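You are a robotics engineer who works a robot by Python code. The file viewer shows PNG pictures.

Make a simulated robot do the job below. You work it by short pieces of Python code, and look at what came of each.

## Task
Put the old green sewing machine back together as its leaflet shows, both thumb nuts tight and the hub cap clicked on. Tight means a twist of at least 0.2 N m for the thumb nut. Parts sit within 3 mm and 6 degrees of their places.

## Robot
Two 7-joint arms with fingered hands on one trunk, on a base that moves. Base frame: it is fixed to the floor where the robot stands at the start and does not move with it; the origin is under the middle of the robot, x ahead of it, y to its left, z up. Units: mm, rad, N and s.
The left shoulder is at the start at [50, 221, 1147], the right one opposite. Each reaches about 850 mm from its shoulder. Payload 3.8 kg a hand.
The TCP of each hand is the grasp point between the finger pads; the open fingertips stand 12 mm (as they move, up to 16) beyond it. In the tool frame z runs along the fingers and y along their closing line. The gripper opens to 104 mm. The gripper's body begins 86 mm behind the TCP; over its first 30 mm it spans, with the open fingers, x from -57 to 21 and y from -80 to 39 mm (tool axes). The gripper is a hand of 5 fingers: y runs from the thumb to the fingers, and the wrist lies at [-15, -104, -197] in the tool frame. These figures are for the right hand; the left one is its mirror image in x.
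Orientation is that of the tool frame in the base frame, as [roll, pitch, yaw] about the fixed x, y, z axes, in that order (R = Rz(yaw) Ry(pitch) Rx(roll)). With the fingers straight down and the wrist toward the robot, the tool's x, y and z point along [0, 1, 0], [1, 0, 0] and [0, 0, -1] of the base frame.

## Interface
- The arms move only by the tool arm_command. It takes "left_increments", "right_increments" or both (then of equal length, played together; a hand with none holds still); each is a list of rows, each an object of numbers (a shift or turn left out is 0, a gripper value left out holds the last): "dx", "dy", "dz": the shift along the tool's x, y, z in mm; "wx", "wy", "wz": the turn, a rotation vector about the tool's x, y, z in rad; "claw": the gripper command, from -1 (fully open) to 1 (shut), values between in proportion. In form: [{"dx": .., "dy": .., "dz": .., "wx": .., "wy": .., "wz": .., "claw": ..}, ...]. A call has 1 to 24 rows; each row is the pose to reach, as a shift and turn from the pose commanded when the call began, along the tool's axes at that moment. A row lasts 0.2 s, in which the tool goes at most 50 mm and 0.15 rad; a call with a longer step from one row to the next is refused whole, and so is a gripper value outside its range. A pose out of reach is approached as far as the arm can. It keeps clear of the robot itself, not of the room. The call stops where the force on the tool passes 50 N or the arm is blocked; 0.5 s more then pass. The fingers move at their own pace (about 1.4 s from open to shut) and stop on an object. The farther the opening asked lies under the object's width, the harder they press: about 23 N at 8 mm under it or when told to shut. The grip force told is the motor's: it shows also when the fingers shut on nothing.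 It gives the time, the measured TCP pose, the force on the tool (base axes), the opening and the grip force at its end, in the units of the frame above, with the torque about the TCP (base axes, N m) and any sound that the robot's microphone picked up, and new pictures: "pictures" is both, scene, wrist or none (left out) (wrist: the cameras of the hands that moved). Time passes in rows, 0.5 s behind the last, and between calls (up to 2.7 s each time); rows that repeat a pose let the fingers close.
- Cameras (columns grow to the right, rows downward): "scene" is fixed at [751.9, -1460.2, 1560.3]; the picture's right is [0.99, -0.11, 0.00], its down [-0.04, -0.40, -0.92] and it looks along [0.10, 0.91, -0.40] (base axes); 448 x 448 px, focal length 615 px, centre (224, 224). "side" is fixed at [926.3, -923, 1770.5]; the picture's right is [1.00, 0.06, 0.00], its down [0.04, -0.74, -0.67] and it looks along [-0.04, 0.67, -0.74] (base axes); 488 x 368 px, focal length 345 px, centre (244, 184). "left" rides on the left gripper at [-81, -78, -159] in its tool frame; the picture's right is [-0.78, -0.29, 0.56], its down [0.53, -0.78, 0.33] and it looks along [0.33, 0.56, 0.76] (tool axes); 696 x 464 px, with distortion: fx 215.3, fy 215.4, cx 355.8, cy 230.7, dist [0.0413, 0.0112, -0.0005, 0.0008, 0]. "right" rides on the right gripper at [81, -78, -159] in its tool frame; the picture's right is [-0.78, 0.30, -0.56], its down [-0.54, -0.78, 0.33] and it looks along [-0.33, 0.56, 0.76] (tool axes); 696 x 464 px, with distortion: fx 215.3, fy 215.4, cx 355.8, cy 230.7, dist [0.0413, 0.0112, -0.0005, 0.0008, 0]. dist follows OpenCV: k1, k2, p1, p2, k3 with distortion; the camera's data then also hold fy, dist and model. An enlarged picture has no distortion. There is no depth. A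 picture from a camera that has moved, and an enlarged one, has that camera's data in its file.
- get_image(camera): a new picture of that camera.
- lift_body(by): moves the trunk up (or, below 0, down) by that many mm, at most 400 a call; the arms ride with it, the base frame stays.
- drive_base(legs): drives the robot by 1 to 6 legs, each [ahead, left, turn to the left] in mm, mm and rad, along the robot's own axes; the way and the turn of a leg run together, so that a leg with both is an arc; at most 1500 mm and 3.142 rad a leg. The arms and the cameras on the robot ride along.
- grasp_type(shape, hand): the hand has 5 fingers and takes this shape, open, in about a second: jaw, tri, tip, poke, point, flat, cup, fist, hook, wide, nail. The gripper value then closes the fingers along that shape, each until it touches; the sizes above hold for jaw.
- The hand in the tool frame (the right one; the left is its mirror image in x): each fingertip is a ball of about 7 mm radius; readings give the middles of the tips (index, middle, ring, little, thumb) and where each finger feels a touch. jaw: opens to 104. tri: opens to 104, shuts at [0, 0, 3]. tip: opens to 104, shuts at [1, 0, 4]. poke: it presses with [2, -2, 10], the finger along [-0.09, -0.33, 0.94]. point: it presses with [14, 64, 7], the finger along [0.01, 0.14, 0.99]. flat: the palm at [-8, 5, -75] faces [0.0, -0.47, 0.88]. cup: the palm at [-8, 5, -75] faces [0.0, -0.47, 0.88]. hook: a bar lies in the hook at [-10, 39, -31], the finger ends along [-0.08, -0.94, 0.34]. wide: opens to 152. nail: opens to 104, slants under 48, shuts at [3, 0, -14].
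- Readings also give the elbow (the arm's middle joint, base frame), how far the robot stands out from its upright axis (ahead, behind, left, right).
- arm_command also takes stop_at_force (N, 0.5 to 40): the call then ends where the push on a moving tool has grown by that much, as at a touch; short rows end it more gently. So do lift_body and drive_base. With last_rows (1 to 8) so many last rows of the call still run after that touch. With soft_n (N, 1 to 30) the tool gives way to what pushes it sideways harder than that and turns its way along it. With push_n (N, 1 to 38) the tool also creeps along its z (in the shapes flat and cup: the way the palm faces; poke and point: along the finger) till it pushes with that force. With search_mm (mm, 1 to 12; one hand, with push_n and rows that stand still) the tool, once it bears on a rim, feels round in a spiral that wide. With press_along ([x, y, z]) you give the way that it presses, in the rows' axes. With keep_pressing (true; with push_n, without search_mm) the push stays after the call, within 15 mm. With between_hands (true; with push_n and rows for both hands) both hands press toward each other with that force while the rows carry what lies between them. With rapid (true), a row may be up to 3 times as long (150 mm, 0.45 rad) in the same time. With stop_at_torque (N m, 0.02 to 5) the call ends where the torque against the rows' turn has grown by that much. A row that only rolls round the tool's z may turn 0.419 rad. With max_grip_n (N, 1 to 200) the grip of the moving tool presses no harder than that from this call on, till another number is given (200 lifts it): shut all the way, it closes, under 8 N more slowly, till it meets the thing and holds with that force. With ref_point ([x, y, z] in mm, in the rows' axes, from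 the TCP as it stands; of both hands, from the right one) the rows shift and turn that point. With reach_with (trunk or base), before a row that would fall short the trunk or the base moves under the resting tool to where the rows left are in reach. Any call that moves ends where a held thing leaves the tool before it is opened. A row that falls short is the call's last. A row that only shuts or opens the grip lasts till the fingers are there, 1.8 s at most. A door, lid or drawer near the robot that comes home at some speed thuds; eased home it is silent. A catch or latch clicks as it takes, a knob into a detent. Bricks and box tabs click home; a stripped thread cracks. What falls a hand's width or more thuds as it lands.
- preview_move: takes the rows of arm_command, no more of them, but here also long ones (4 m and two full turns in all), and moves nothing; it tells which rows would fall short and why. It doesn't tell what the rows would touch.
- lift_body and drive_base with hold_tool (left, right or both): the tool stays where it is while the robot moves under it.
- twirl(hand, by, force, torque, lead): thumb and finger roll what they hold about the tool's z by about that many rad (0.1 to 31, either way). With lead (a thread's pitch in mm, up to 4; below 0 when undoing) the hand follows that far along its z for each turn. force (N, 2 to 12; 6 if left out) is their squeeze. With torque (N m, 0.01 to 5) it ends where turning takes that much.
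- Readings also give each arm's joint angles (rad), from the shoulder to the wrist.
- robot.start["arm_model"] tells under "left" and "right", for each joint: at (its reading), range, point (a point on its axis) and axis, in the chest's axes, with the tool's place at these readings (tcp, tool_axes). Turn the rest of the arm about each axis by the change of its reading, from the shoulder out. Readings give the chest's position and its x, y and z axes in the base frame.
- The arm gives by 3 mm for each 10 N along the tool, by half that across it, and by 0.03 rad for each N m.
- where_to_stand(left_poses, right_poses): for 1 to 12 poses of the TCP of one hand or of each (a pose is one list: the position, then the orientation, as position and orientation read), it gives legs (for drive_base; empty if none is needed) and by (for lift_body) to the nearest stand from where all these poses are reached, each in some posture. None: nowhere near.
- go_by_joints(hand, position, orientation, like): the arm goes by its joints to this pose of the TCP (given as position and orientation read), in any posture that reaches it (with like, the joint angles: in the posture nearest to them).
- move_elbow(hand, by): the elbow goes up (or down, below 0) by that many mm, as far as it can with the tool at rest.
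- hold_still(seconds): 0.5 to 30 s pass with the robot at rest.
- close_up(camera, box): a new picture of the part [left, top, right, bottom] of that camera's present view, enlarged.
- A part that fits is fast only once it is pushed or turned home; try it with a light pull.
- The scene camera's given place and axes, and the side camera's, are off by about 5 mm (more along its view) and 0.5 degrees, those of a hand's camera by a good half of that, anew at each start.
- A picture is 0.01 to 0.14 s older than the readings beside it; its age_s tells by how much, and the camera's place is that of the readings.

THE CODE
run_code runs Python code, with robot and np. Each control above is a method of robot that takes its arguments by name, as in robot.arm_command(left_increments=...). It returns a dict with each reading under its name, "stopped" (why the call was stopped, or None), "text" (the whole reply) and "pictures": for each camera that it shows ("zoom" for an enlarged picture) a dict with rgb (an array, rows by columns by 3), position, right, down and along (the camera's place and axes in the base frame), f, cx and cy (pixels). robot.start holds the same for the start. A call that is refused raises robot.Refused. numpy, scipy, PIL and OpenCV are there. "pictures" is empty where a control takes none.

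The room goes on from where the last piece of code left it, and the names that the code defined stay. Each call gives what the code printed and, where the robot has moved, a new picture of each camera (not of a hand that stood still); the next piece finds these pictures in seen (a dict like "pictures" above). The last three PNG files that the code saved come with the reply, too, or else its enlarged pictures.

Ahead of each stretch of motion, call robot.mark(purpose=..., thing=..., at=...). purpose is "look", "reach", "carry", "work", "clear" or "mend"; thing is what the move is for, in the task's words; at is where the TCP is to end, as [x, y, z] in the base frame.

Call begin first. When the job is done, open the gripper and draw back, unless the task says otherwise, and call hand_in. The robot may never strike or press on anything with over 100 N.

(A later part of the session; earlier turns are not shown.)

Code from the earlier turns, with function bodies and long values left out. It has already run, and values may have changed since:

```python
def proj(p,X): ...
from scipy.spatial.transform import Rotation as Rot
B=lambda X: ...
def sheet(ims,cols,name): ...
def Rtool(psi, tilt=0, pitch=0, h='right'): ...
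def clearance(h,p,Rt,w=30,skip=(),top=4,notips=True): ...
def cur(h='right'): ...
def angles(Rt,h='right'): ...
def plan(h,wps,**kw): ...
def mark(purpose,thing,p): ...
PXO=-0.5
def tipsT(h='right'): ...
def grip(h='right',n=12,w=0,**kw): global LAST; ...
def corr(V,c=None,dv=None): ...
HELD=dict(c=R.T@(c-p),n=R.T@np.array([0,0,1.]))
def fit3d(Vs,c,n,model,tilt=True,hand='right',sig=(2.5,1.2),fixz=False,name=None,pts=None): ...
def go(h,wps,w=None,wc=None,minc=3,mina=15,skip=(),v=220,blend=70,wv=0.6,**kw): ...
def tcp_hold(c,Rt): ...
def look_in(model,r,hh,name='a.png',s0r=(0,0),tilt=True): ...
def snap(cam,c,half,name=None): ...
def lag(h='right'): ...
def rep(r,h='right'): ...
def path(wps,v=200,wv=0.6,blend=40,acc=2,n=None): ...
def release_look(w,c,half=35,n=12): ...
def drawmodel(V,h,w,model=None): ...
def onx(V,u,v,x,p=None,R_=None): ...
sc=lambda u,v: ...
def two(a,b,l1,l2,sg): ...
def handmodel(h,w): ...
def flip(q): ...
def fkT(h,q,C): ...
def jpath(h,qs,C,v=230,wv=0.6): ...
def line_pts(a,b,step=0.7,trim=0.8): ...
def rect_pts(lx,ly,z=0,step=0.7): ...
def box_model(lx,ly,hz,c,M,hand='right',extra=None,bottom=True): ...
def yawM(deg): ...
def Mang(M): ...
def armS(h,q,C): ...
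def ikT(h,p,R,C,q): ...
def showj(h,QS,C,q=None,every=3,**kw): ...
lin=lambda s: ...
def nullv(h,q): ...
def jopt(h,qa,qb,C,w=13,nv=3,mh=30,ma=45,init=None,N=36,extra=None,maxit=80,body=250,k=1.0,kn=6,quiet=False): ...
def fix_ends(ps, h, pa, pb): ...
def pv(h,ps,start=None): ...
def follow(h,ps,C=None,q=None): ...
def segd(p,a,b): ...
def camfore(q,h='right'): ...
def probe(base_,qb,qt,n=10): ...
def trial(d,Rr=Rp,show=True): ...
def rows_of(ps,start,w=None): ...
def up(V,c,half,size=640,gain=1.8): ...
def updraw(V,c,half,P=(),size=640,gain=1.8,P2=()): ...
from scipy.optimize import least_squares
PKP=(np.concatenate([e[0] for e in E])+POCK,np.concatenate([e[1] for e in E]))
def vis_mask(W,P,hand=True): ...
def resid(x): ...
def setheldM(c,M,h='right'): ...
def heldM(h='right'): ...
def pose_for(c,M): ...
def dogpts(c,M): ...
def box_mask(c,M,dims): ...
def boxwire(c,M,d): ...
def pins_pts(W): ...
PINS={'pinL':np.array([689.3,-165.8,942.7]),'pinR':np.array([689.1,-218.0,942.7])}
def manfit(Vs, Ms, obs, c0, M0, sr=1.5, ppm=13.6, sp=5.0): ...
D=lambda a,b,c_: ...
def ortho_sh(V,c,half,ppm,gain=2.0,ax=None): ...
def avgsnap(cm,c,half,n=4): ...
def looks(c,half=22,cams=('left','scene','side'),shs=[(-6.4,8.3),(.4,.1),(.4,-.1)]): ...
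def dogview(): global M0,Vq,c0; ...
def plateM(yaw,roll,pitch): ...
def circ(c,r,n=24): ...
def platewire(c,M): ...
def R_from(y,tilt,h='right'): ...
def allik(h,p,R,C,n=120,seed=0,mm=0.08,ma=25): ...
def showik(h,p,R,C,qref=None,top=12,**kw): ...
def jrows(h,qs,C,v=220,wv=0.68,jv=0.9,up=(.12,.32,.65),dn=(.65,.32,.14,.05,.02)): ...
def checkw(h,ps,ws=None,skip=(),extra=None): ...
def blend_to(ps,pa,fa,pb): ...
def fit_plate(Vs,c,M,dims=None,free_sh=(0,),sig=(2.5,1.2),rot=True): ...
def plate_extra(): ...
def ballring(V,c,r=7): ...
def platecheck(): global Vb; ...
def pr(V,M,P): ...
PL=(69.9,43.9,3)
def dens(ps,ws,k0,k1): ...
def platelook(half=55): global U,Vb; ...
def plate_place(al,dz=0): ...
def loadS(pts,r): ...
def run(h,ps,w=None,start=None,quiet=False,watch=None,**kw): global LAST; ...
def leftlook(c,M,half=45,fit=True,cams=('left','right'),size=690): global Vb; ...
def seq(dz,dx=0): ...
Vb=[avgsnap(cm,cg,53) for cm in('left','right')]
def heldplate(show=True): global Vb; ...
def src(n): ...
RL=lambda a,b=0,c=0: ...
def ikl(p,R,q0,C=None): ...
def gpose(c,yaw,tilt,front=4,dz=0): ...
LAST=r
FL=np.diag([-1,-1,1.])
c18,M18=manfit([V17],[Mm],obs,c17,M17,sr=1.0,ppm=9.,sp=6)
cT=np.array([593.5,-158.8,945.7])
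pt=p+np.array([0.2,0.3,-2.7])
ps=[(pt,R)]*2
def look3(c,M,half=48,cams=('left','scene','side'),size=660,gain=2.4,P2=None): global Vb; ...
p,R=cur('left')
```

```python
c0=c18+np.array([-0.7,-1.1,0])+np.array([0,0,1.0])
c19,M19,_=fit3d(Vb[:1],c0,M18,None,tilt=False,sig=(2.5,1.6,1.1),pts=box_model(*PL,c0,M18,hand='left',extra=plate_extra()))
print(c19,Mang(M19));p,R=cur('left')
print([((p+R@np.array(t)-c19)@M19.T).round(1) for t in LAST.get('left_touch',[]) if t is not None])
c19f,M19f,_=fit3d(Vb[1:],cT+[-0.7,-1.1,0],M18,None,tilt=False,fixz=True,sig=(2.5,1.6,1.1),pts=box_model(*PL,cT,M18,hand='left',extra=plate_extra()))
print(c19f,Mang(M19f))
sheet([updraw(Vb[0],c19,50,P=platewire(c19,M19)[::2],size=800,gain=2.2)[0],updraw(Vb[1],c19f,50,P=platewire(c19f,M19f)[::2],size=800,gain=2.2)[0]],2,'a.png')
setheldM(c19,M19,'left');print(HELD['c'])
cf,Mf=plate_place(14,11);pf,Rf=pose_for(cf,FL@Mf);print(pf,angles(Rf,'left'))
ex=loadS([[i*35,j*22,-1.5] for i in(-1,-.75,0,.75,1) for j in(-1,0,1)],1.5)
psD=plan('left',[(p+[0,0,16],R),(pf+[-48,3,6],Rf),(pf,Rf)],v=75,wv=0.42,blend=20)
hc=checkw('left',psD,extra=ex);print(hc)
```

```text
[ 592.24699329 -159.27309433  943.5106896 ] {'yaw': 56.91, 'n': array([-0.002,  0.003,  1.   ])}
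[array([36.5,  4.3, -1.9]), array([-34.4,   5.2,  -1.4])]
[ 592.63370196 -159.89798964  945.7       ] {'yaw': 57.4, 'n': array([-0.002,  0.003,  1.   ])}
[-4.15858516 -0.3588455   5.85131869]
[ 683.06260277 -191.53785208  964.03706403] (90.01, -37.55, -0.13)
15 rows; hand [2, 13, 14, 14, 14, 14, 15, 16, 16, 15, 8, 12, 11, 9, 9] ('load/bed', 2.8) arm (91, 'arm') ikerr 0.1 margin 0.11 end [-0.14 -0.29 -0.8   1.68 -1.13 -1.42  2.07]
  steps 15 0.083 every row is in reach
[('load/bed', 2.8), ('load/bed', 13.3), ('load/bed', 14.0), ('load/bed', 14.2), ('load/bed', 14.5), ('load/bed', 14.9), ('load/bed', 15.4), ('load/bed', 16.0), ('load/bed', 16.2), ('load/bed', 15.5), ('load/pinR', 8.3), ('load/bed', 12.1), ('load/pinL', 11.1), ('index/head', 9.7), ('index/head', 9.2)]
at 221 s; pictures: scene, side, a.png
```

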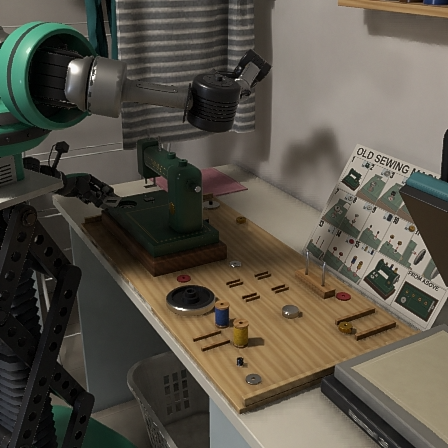

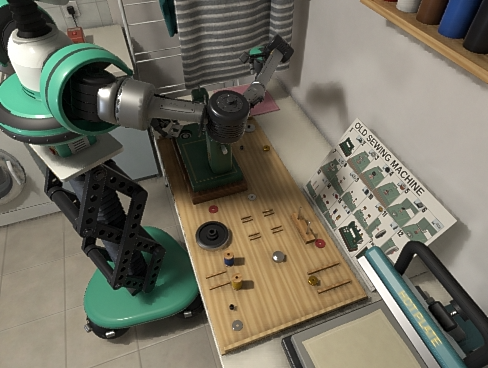

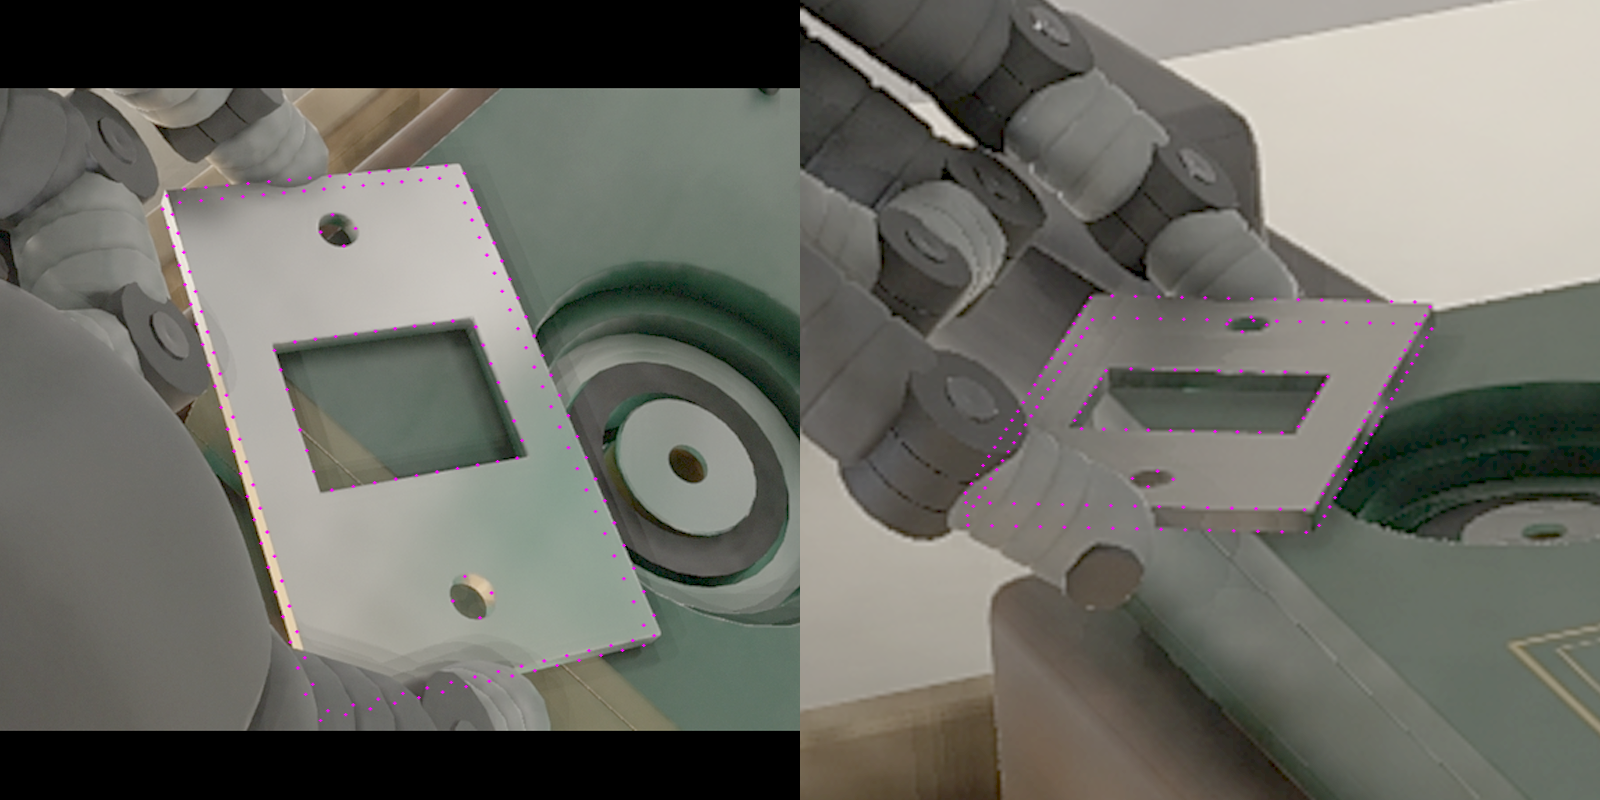

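```python
cf,Mf=plate_place(14,9.5);pf,Rf=pose_for(cf,FL@Mf)
psD=plan('left',[(p+[0,0,16],R),(pf+[-33,1,3],Rf)],v=70,wv=0.40,blend=14)
hc=checkw('left',psD,extra=ex)
mark('carry','needle plate',psD[-1][0])
r=run('left',psD,max_grip_n=10)
cg,Mg=heldM('left')
Ms=look3(cg,Mg,half=55)
```

```text
12 rows; hand [2, 12, 13, 12, 12, 12, 12, 12, 12, 12, 11, 11] ('load/bed', 2.8) arm (124, 'arm') ikerr 0.1 margin 0.18 end [-0.22 -0.22 -0.85  1.8  -1.14 -1.45  2.07]
  steps 11 0.08 every row is in reach
t=224.4 stop=None left p=[ 648.52 -189.23  966.41] ang=(90.19, -37.75, -0.38) F=[-0.1  0.  -0.3] M=[ 0.02 -0.02  0.01] open=65.3 grip=10.0 elbow=[ 258. -103. 1050.] q=[0.061, -0.026, -1.058, 1.803, -0.857, -1.714, 2.241]
   tips [0.0, 38.5, 4.2] [-1.0, -39.4, 3.2] {'left_touch': [[0.0, 35.2, 3.5], None, None, None, [-1.1, -35.2, 2.4]], "left joints allow a turn about the tool's z of": [3.665, 0.0]}
   lag [ 1.7 -2.3  1.7]
at 224 s; pictures: scene, left, side, a.png
```

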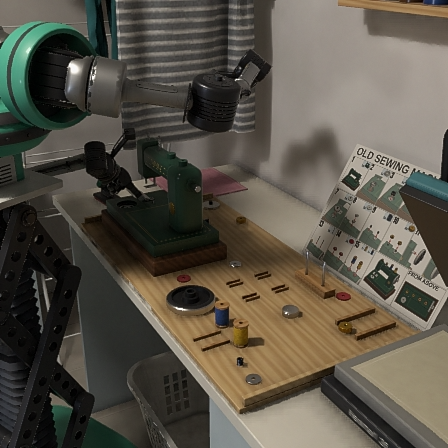

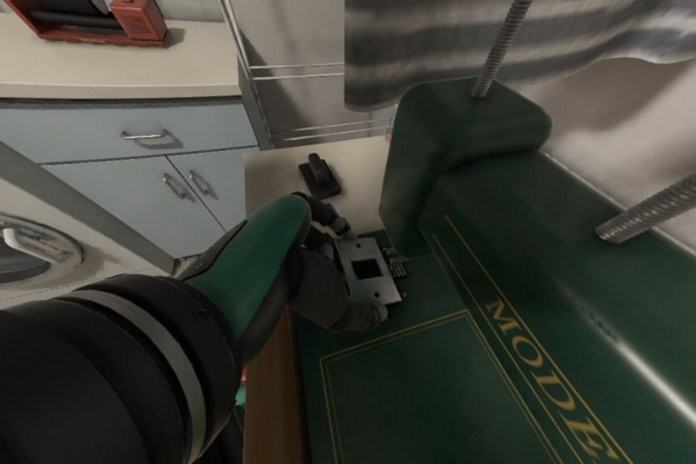

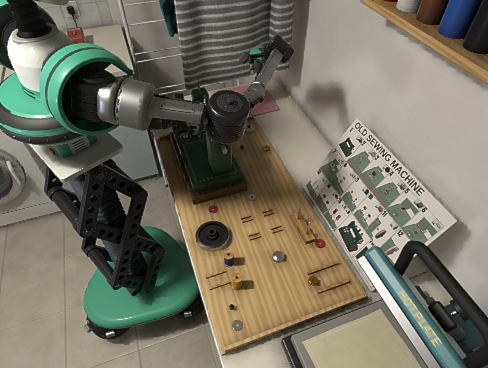

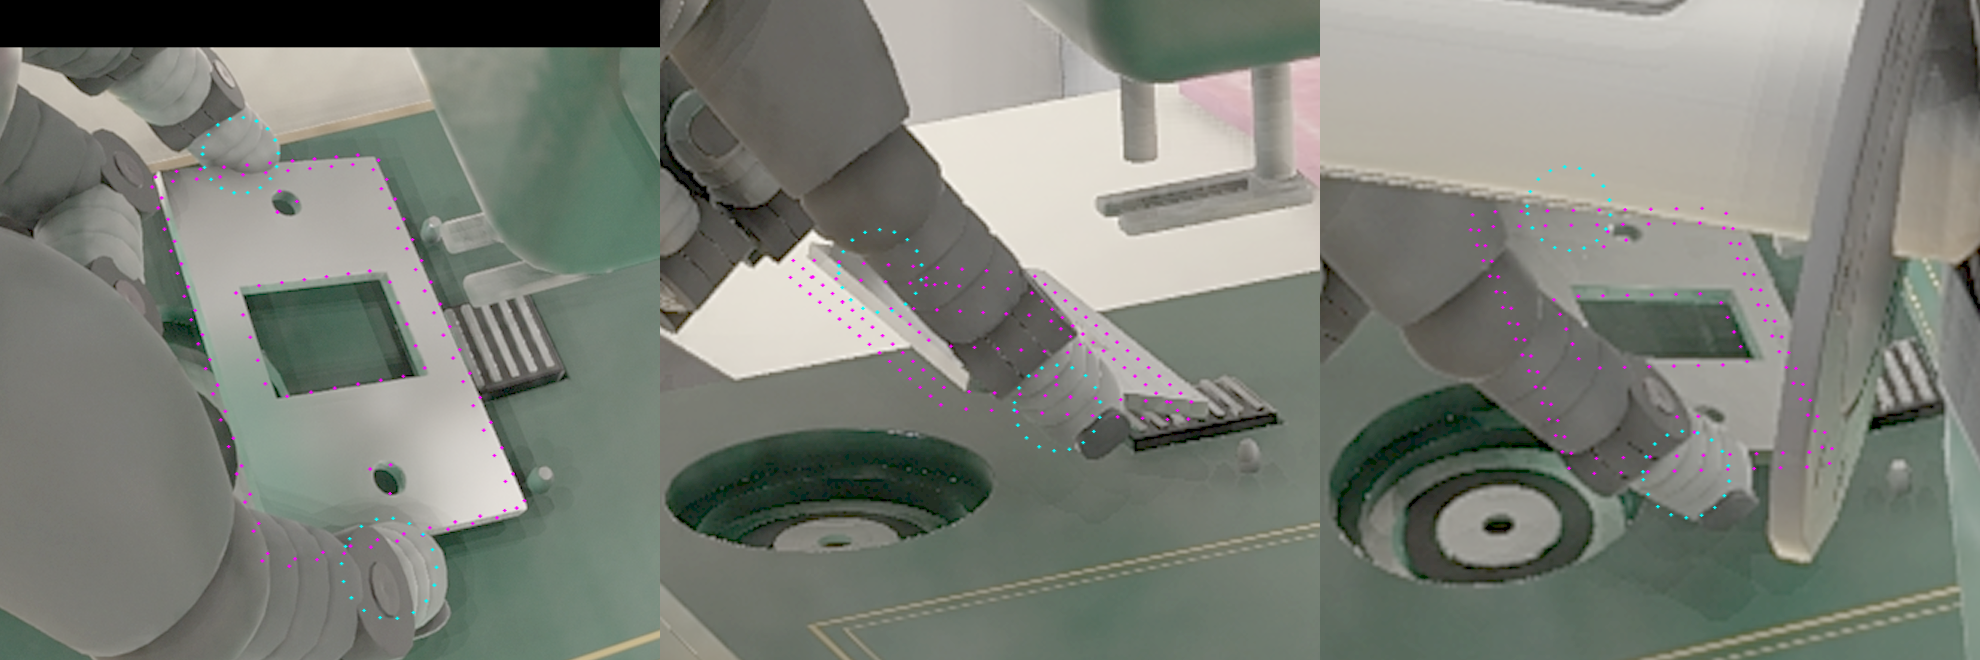

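```python
VL=Vb[0];VS=Vb[1]
c20,M20,_=fit3d([VL],cg,Mg,None,sig=(2.5,1.6,1.1),pts=box_model(*PL,cg,Mg,hand='left',extra=plate_extra()))
print(c20,Mang(M20),c20-cg,np.degrees(Rot.from_matrix(M20@Mg.T).as_rotvec()).round(1))
pins=np.concatenate([circ(PINS[k]+[0,0,z],2.15,10)[0] for k in PINS for z in(0,4)]+[[PINS[k]+[0,0,6.3] for k in PINS]])
VL2=avgsnap('left',[680,-192,945],62,n=4)
im,ML=updraw(VL2,[675,-192,948],48,P=platewire(c20,M20)[::2],P2=np.r_[pins,PKP[0] if isinstance(PKP,tuple) else PKP],size=1200,gain=2.4)
sheet([im],1,'a.png')
for z,pit in((1000,15),(975,15),(975,22)):
    ps=plan('right',[([890,-210,z],Rtool(88,0,pit))],v=200);checkw('right',ps)
```

```text
[ 655.98806996 -189.94779305  964.42750919] {'yaw': 90.64, 'n': array([ 0.297, -0.001,  0.955])} [ 0.5974595  -0.36799835  0.0976706 ] [-3.5  0.4 -0.6]
9 rows; hand [101, 101, 99, 98, 80, 72, 69, 68, 68] ('cam/pillar', 68.3) arm (88, 'pillar') ikerr 0.1 margin 0.77 end [ 1.03  0.79 -1.22  1.2  -1.1   0.81  2.01]
  steps 36 0.01 every row is in reach
10 rows; hand [101, 101, 100, 99, 85, 67, 62, 60, 60, 60] ('cam/pillar', 60.4) arm (71, 'pillar') ikerr 0.0 margin 0.77 end [ 0.99  0.75 -1.21  1.14 -1.08  0.79  1.95]
  steps 33 0.008 every row is in reach
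10 rows; hand [101, 101, 101, 101, 75, 58, 54, 53, 53, 53] ('cam/pillar', 53.4) arm (62, 'pillar') ikerr 0.0 margin 0.77 end [ 0.9   0.75 -1.11  1.12 -0.95  0.79  1.78]
  steps 33 0.026 every row is in reach
at 224 s; pictures: scene, side, a.png
```

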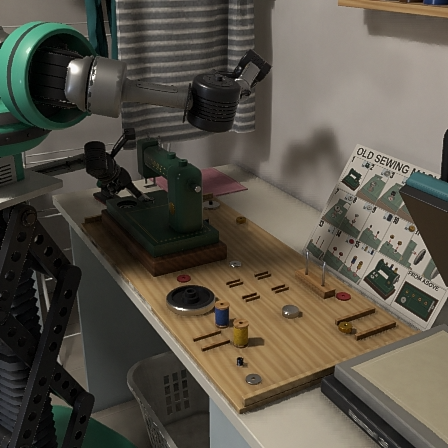

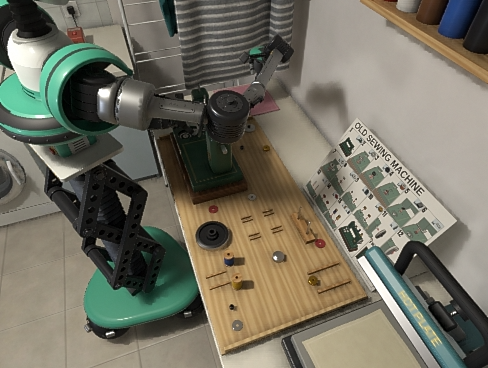

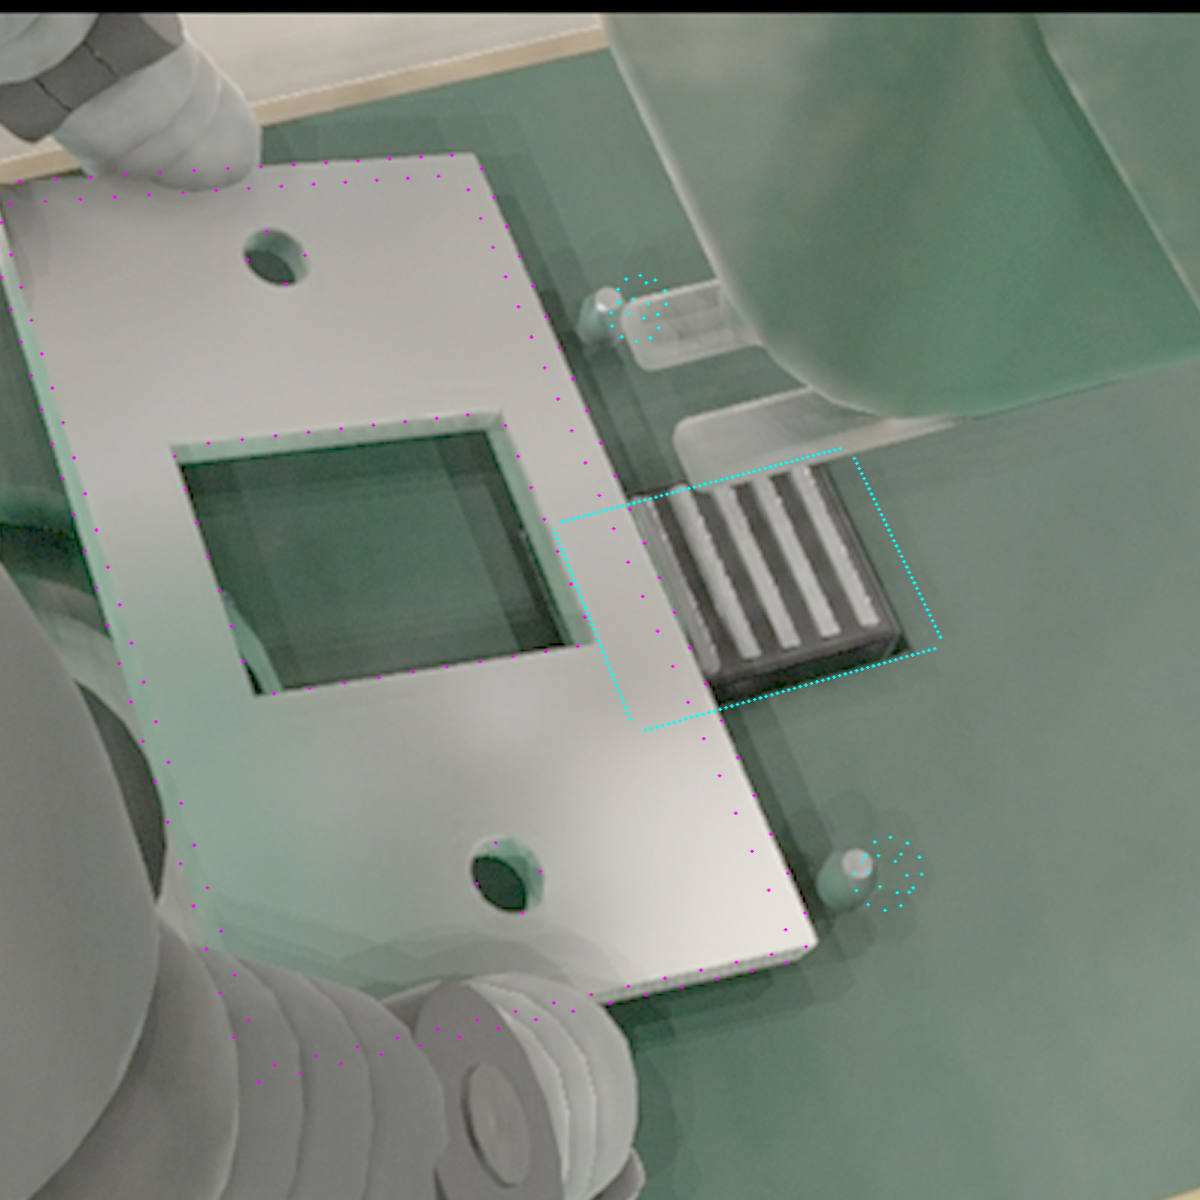

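```python
ps=plan('right',[([888,-208,982],Rtool(90,0,15))],v=220);checkw('right',ps)
mark('reach','round cover',ps[-1][0])
r=run('right',ps);rep(r,'left')
def pinview(c,M,cen=(680,-192,950),half=46,cams=('right','scene','left','side'),size=800,wire=True,gain=2.4):
    global Vb,Mb
    Vb=[avgsnap(cm,cen,half+10,n=4) for cm in cams]
    out=[updraw(V,cen,half,P=platewire(c,M)[::3] if wire else (),P2=np.array([PINS[k]+[0,0,6.3] for k in PINS]) if wire else (),size=size,gain=gain) for V in Vb]
    Mb=[o[1] for o in out];sheet([o[0] for o in out],2,'a.png')
pinview(c20+[3.5,0,1.5],M20,cen=(675,-192,955))
```

```text
10 rows; hand [101, 100, 99, 98, 87, 71, 66, 64, 63, 63] ('cam/pillar', 63.4) arm (75, 'pillar') ikerr 0.0 margin 0.77 end [ 1.    0.74 -1.21  1.13 -1.08  0.83  1.93]
  steps 31 0.002 every row is in reach
t=226.6 stop=None right p=[ 889.96 -205.98  980.48] ang=(90.14, 0.18, 15.06) F=[-0.2  0.5 -0.4] M=[ 0.   -0.02 -0.01] open=21.2 grip=0.1 elbow=[ 654. -567. 1225.] q=[1.0, 0.744, -1.199, 1.133, -1.077, 0.838, 1.927]
   tips [-0.7, 19.4, 4.2] [0.5, -21.1, 3.4] {"right joints allow a turn about the tool's z of": [0.349, -0.698]}
   lag [-1.3 -1.5  2. ]
t=226.6 stop=None left p=[ 648.7  -189.08  966.56] ang=(90.15, -37.76, -0.41) F=[ 0.6  0.2 -0.6] M=[ 0.03 -0.01 -0.02] open=65.3 grip=10.3 elbow=[ 258. -103. 1050.] q=[0.061, -0.026, -1.058, 1.805, -0.857, -1.714, 2.239]
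   tips [0.0, 38.5, 4.2] [-1.0, -39.4, 3.2] {'left_touch': [[0.2, 35.3, 3.6], None, None, None, [-1.3, -35.0, 3.0]]}
   lag [ 1.5 -2.5  1.5]
at 227 s; pictures: scene, right, side, a.png
```

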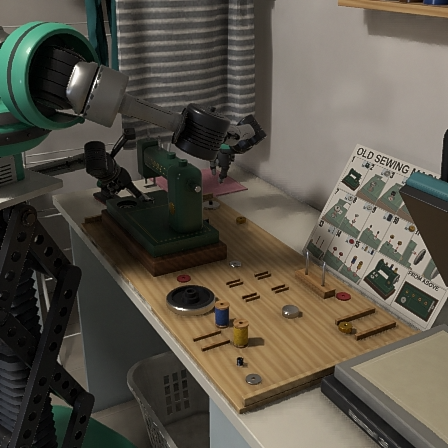

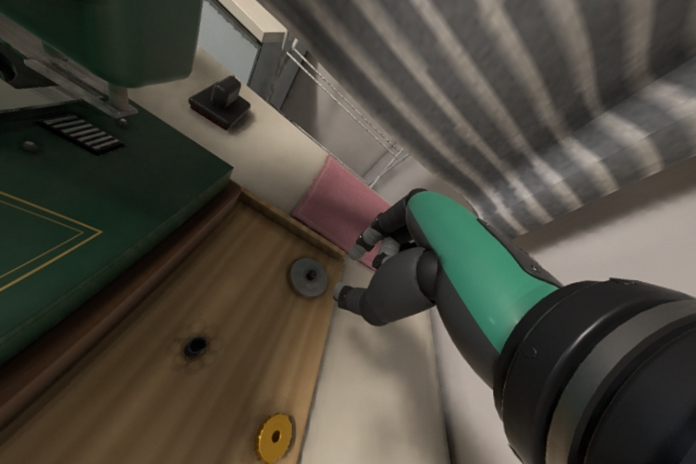

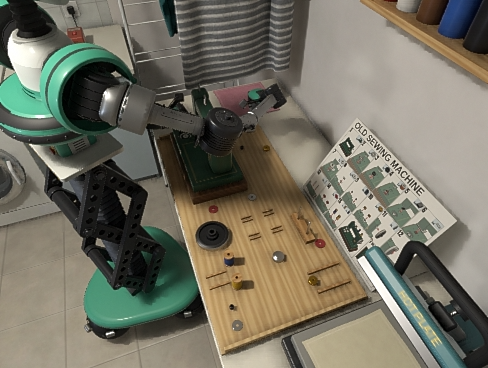

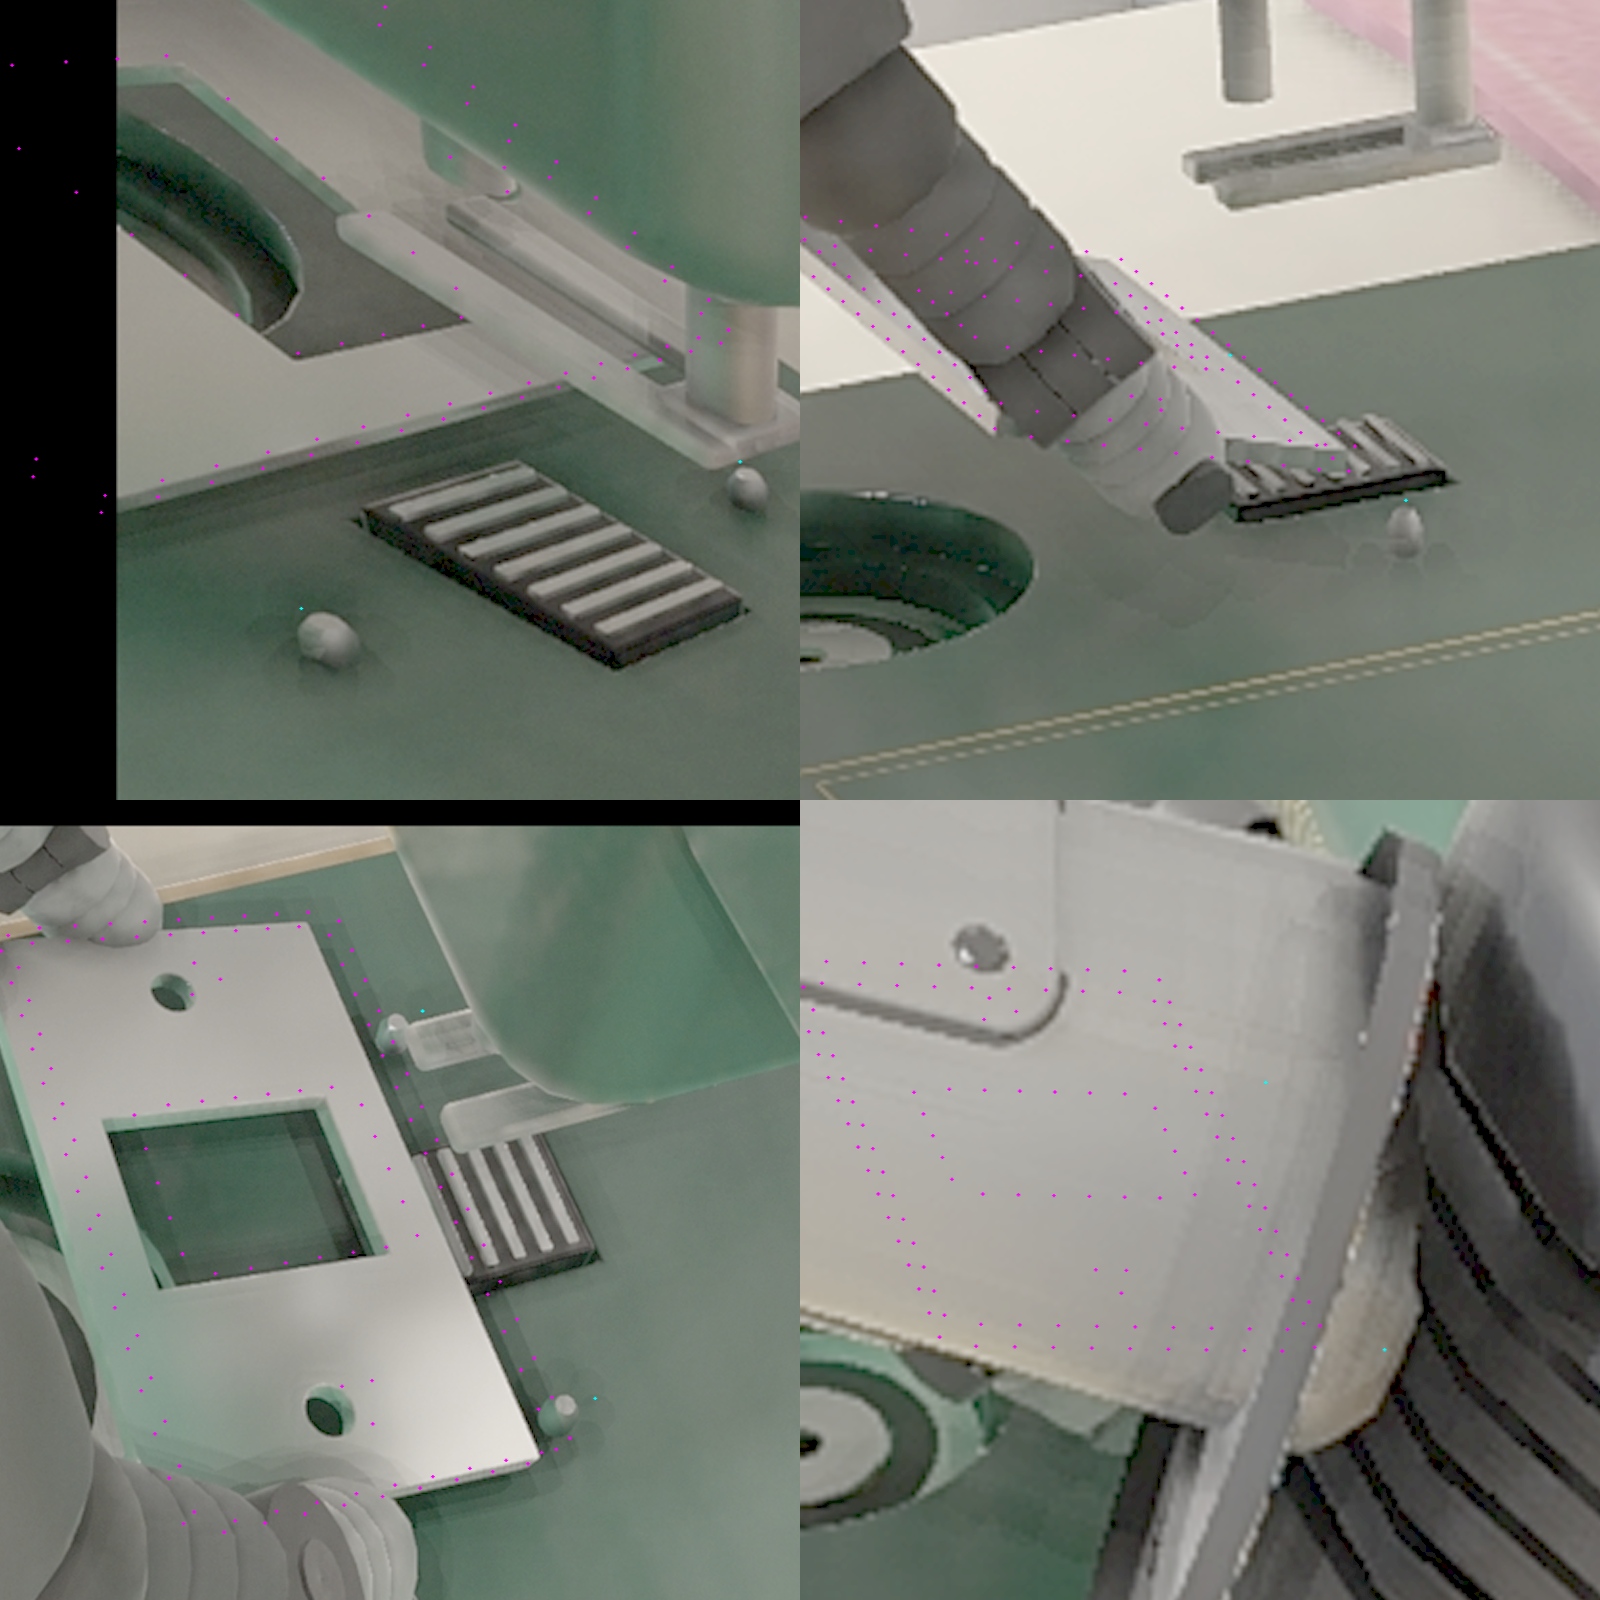

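```python
PT={k:PINS[k]+[0,0,5.1] for k in PINS}
def relfit(Vs,Ms,obs,anch,c0,M0,ppm=8.7,sr=2.5,sp=5.,sc=None):
    # plate (or part) pose and a small shift of each camera, from picked pixels; anch: (view, fixed table point, uv)
    sc=sc or [0.7 if V['cam'] in('scene','side') else 3. for V in Vs];Ws=[corr(V) for V in Vs]
    def pr(k,P,d): return (proj(Ws[k],B(P-d))+PXO)@Ms[k][:,:2].T+Ms[k][:,2]
    def f(x):
        M=M0@Rot.from_rotvec(x[3:6]).as_matrix().T;o=[];D=x[6:].reshape(-1,3)
        for k,Q,uv in obs:
            Q=np.array(Q,float);U=pr(k,c0+x[:3]+Q@M,D[k])
            if Q.ndim==1: o+=list((U-uv)/ppm)
            else: d=U[1]-U[0];d/=np.linalg.norm(d);o.append(((uv-U[0])@[-d[1],d[0]])/ppm)
        for k,P,uv in anch: o+=list((pr(k,np.array(P,float),D[k])-uv)/ppm)
        f.n=len(o)
        return np.r_[np.array(o)/.25,np.degrees(x[3:6])/sr,x[:3]/sp,(D/np.array(sc)[:,None]).ravel()]
    s=least_squares(f,np.zeros(6+3*len(Vs)));x=s.x;cov=np.linalg.inv(s.jac.T@s.jac)
    print('res',(s.fun[:f.n]*.25).round(1),'sd',np.sqrt(np.diag(cov))[:3].round(2),np.degrees(np.sqrt(np.diag(cov))[3:6]).round(2),'cam shifts',x[6:].reshape(-1,3).round(1).tolist())
    return c0+x[:3],M0@Rot.from_rotvec(x[3:6]).as_matrix().T,x[6:].reshape(-1,3)
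a,b=34.95,21.95;wa,wb=10.15,14.15   # part x: left (+Y'), part y: toward the robot
obs=[(2,(a,-b,0),(306,121)),(2,(-a,-b,0),(540,657)),(2,(wa,wb,0),(104,320)),(2,(wa,-wb,0),(326,298)),(2,(-wa,-wb,0),(390,453)),(2,(-wa,wb,0),(160,489)),(2,(26.05,0,0),(172,192)),(2,(-26.05,0,0),(330,611)),
     (0,(-wa,-wb,0),(302,359)),(0,[(a,-b,0),(-a,-b,0)],(125,497)),(0,[(a,-b,0),(-a,-b,0)],(560,383)),(0,(wa,wb,0),(180,64)),
     (1,(-a,-b,0),(568,452)),(1,(-a,-b,-3),(560,474)),(1,(a,-b,0),(312,260))]
anch=[(0,PT['pinR'],(317,625)),(0,PT['pinL'],(745,478)),(1,PT['pinR'],(606,509)),(2,PT['pinL'],(399,221)),(2,PT['pinR'],(567,606))]
c21,M21,D=relfit(Vb[:3],Mb[:3],obs,anch,c20+[3.5,0,1.5],M20)
print(c21,Mang(M21),np.degrees(np.arcsin(M21[2,0])))
print('corner z',[round(float((c21+np.array([i*a,j*b,-3])@M21)[2]),1) for i in(-1,1) for j in(-1,1)])
```

```text
res [-0.1  0.1  0.4 -0.3 -0.2  0.1 -0.3 -0.3  0.  -0.1  0.   0.  -0.   0.
  0.4 -0.  -0.5  0.4  0.4 -0.2  0.1 -0.  -0.7 -0.3 -0.5  0.1  0.5 -0.
  0.1 -0.3  0.3 -0.4  0.6  0.2 -0.2  0.2 -0.2  0.3] sd [0.14 0.17 0.26] [0.21 0.48 0.14] cam shifts [[-0.4, -0.8, 1.0], [-0.5, 0.3, 0.1], [2.9, -0.4, 1.2]]
[ 659.1038517  -190.31423989  965.88267433] {'yaw': 91.06, 'n': array([0.301, 0.006, 0.954])} 17.508660695401627
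corner z [956.4, 969.6, 956.4, 969.6]
at 227 s; pictures: none, as the robot has not moved
```

```python
p,R=cur('left')
def turn_about(p,R,c,deg):
    Q=Rot.from_euler('z',np.radians(deg)).as_matrix();return c+Q@(p-c),Q@R
p1,R1=turn_about(p,R,c21-D[2],-1.2)
d=np.array([31.8,-1.6,-10.7])
psE=plan('left',[(p+[19,-1,-2.5],R1),(p1+d,R1)],v=45,blend=8)
print([clearance('left',pp+D[2],RR,66,top=2) for pp,RR in psE]);print(pv('left',psE))
mark('carry','needle plate',psE[-1][0])
r=run('left',psE,stop_at_force=4)
c22=c21+d;M22=M21@Rot.from_euler('z',np.radians(-1.2)).as_matrix().T
pinview(c22,M22,cen=(692,-192,950),half=42,cams=('right','scene','left'))
```

```text
[[('little/bed', 24.3), ('tips/pinR', 27.8)], [('tips/pinR', 22.3), ('tips/pinL', 22.5)], [('tips/pinL', 17.0), ('tips/pinR', 17.1)], [('tips/pinR', 11.9), ('tips/pinL', 12.0)], [('tips/pinR', 7.7), ('tips/pinL', 8.4)], [('tips/pinR', 6.5), ('tips/pinL', 7.4)], [('tips/pinR', 6.2), ('tips/pinL', 7.2)]]
every row is in reach
t=228.7 stop=None left p=[ 680.45 -190.77  955.25] ang=(89.14, -37.75, -0.35) F=[-0.3 -0.2  0. ] M=[ 0.    0.01 -0.01] open=65.1 grip=9.9 elbow=[ 295.  -86. 1062.] q=[0.216, -0.024, -1.107, 1.681, -0.717, -1.717, 2.32]
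   tips [0.0, 38.5, 4.2] [-0.1, -40.1, 2.9] {'left_touch': [[0.3, 34.5, 4.5], None, None, None, [0.0, -34.6, 2.9]], "left joints allow a turn about the tool's z of": [6.283, -0.349]}
   lag [ 1.4 -1.6  1.9]
at 229 s; pictures: scene, left, side, a.png
```

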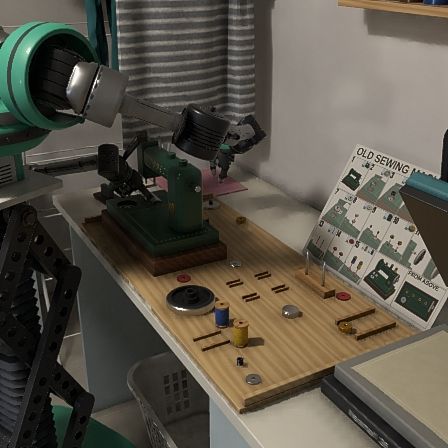

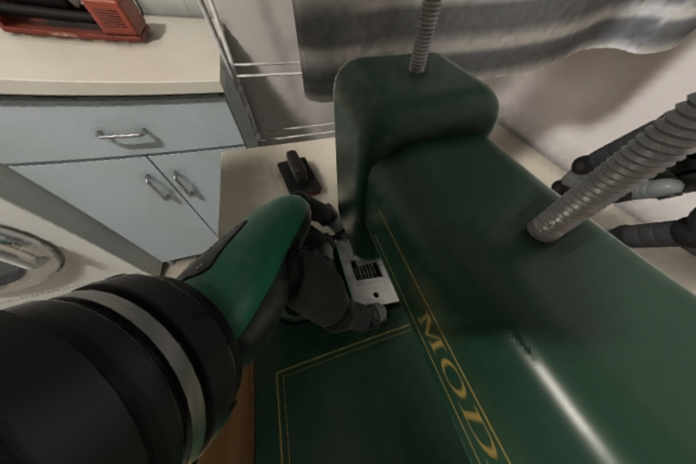

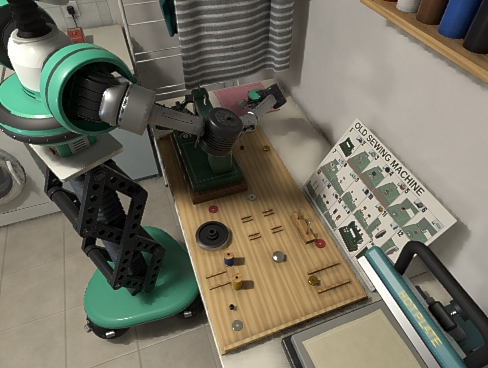

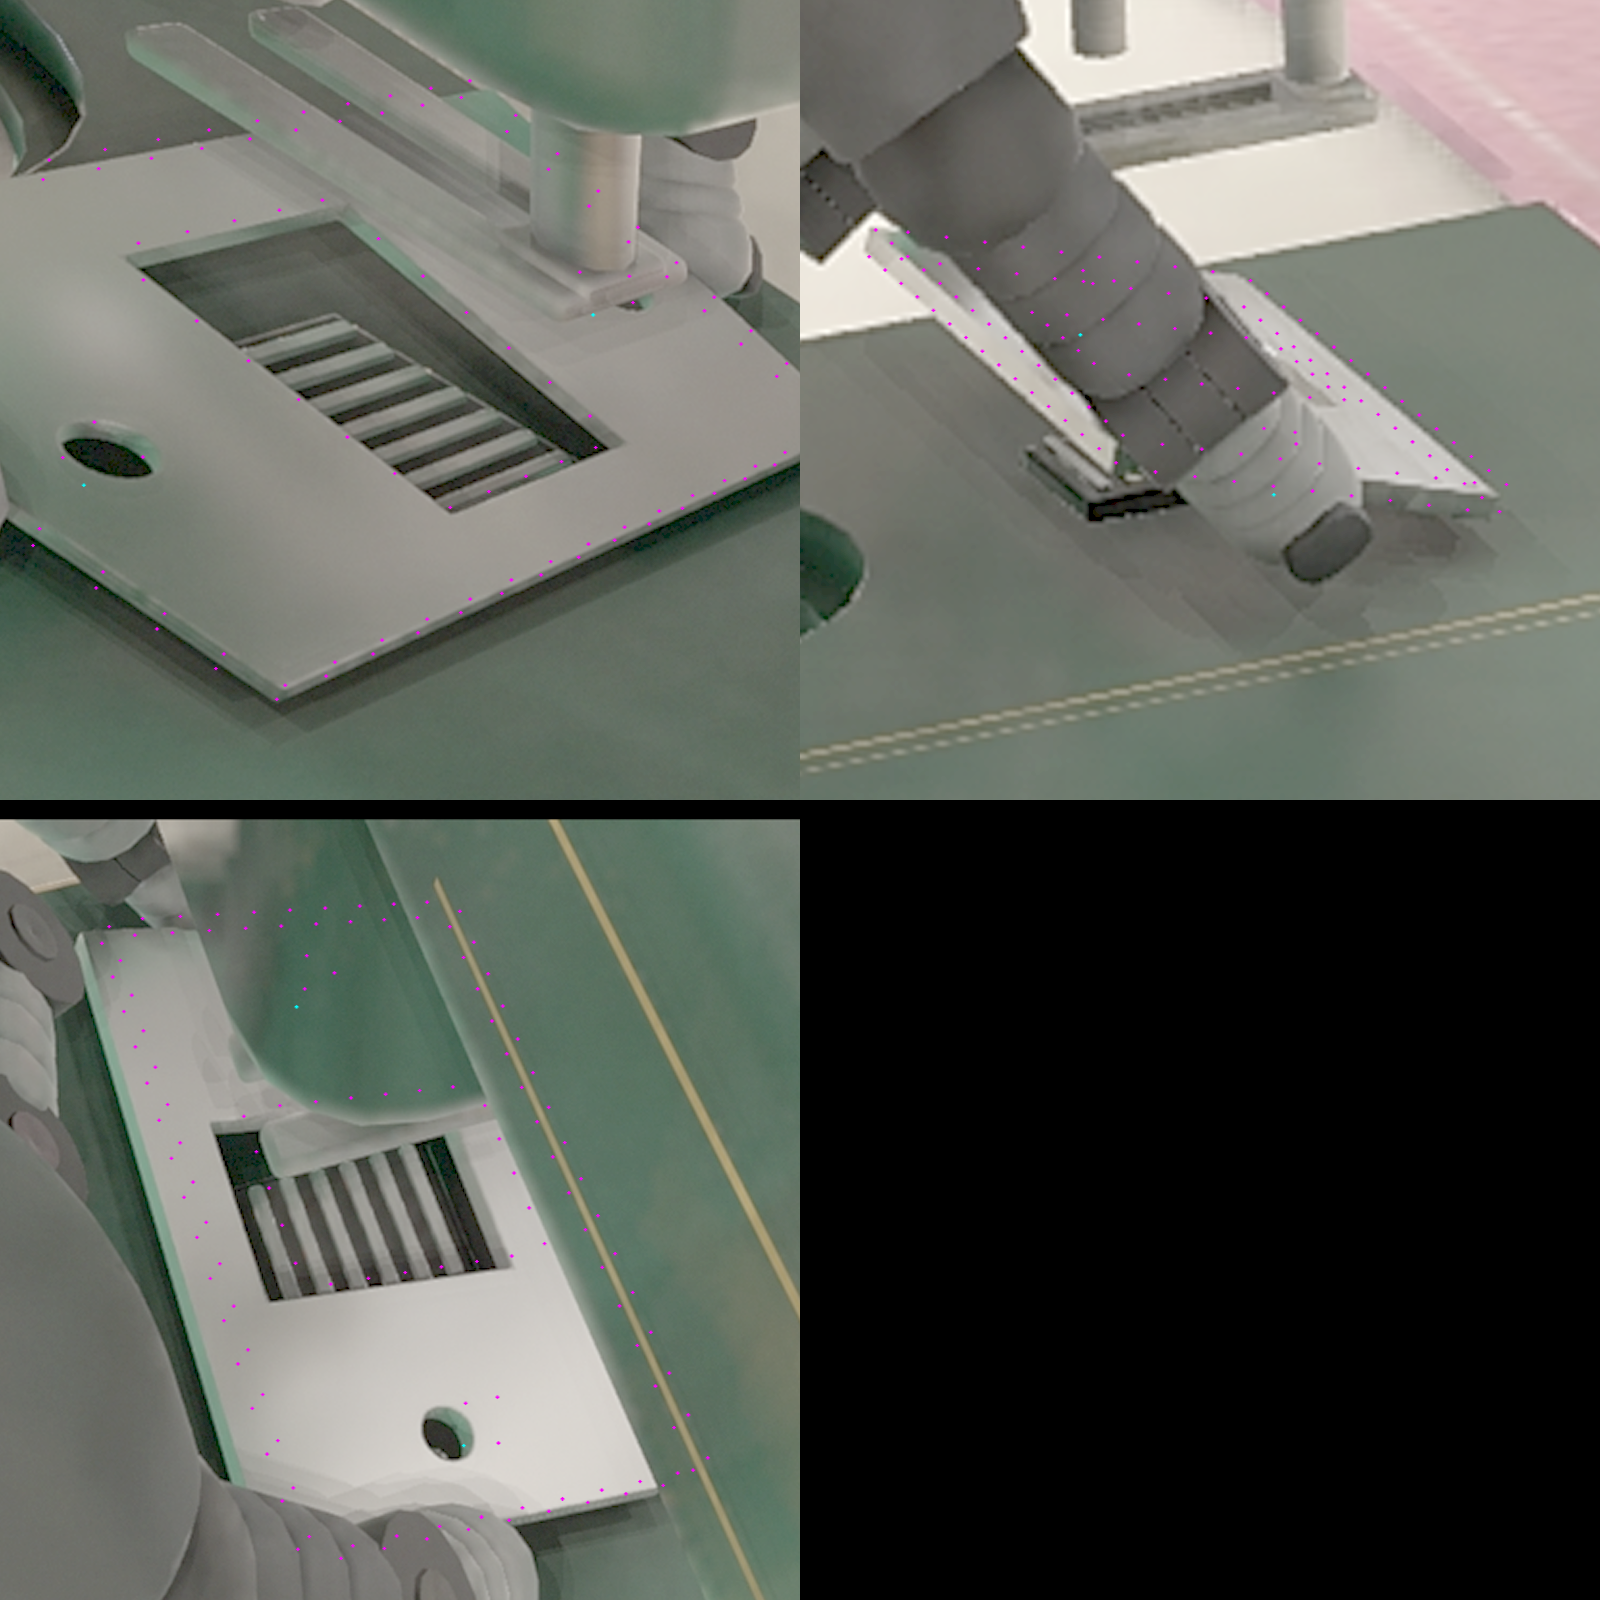

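```python
def relfit(Vs,Ms,obs,anch,c0,M0,ppm=8.7,sr=2.5,sp=5.,sc=None,D0=None):
    sc=sc or [0.7 if V['cam'] in('scene','side') else 3. for V in Vs];Ws=[corr(V) for V in Vs];D0=np.zeros((len(Vs),3)) if D0 is None else np.array(D0,float)
    def pr(k,P,d): return (proj(Ws[k],B(P-d))+PXO)@Ms[k][:,:2].T+Ms[k][:,2]
    def f(x):
        M=M0@Rot.from_rotvec(x[3:6]).as_matrix().T;o=[];Dd=x[6:].reshape(-1,3);D=D0+Dd
        for k,Q,uv in obs:
            Q=np.array(Q,float);U=pr(k,c0+x[:3]+Q@M,D[k])
            if Q.ndim==1: o+=list((U-uv)/ppm)
            else: d=U[1]-U[0];d/=np.linalg.norm(d);o.append(((uv-U[0])@[-d[1],d[0]])/ppm)
        for k,P,uv in anch: o+=list((pr(k,np.array(P,float),D[k])-uv)/ppm)
        f.n=len(o)
        return np.r_[np.array(o)/.25,np.degrees(x[3:6])/sr,x[:3]/sp,(Dd/np.array(sc)[:,None]).ravel()]
    s=least_squares(f,np.zeros(6+3*len(Vs)));x=s.x;cov=np.linalg.inv(s.jac.T@s.jac);D=D0+x[6:].reshape(-1,3)
    print('res',(s.fun[:f.n]*.25).round(1),'sd',np.sqrt(np.diag(cov))[:3].round(2),np.degrees(np.sqrt(np.diag(cov))[3:6]).round(2),'cam shifts',D.round(1).tolist())
    return c0+x[:3],M0@Rot.from_rotvec(x[3:6]).as_matrix().T,D
obs=[(0,(-a,-b,0),(283,692)),(0,(-wa,-wb,0),(451,513)),(0,(wa,-wb,0),(627,444)),(0,(wa,wb,0),(343,206)),(0,(-wa,wb,0),(125,257)),(0,(-26.05,0,0),(110,447)),(0,[(a,-b,0),(-a,-b,0)],(795,455)),
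 (1,(-a,-b,0),(699,494)),(1,(a,-b,0),(444,276)),(1,(a,b,0),(72,229)),(1,(-a,-b,-3),(690,517)),
 (2,(a,b,0),(80,134)),(2,(wa,wb,0),(213,323)),(2,(-wa,wb,0),(269,502)),(2,(-wa,-wb,0),(513,467)),(2,(-26.05,0,0),(447,633)),(2,(-a,-b,0),(657,692))]
D1=D.copy()
c23,M23,D2=relfit(Vb[:3],Mb[:3],obs,[],c22,M22,ppm=9.5,sc=[.25,.2,1.5],D0=D1)
def platerep(c,M):
    print(c.round(2),Mang(M),'tilt',np.degrees(np.arcsin(M[2,0])).round(1),'corner z',[round(float((c+np.array([i*a,j*b,-3])@M)[2]),1) for i in(-1,1) for j in(-1,1)])
    for k,s in(('pinL',1),('pinR',-1)):
        e=c+np.array([s*26.05,-b,-3])@M;hb=c+np.array([s*26.05,0,-3])@M;dn=np.array([M[1,0],M[1,1],0]);dn/=np.linalg.norm(dn)
        print(k,'hole bottom - pin top',(hb-PT[k]).round(2),' after tipping flat',(e+21.6*dn-PT[k])[:2].round(2))
platerep(c23,M23)
V=avgsnap('left',PT['pinR']-D2[2],18,n=4);W=corr(V)
sheet([updraw(V,PT['pinR']-D2[2],10,P2=np.r_[circ(PT['pinR']-D2[2],1.1,12)[0]],size=600,gain=4)[0]],1,'a.png')
```

```text
res [-0.2 -0.3 -0.   0.  -0.2 -0.1  0.5 -0.1 -0.1 -0.1 -0.   0.2  0.1  0.
  0.   0.   0.1 -0.1 -0.3  0.2  0.4  0.2  0.1 -0.4  0.2 -0.3  0.1 -0.3
  0.2 -0.2  0.2  0.9 -0.7] sd [0.19 0.29 0.24] [0.21 0.37 0.14] cam shifts [[-0.5, -0.7, 1.2], [-0.4, 0.2, 0.0], [2.4, 0.3, 2.9]]
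[ 690.09 -190.96  954.67] {'yaw': 88.91, 'n': array([ 0.304, -0.011,  0.953])} tilt 17.7 corner z [944.9, 958.3, 945.3, 958.7]
pinL hole bottom - pin top [0.38 0.92 4.17]  after tipping flat [-0.31  0.93]
pinR hole bottom - pin top [-0.41  1.03  3.86]  after tipping flat [-1.1   1.04]
at 229 s; pictures: a.png
```

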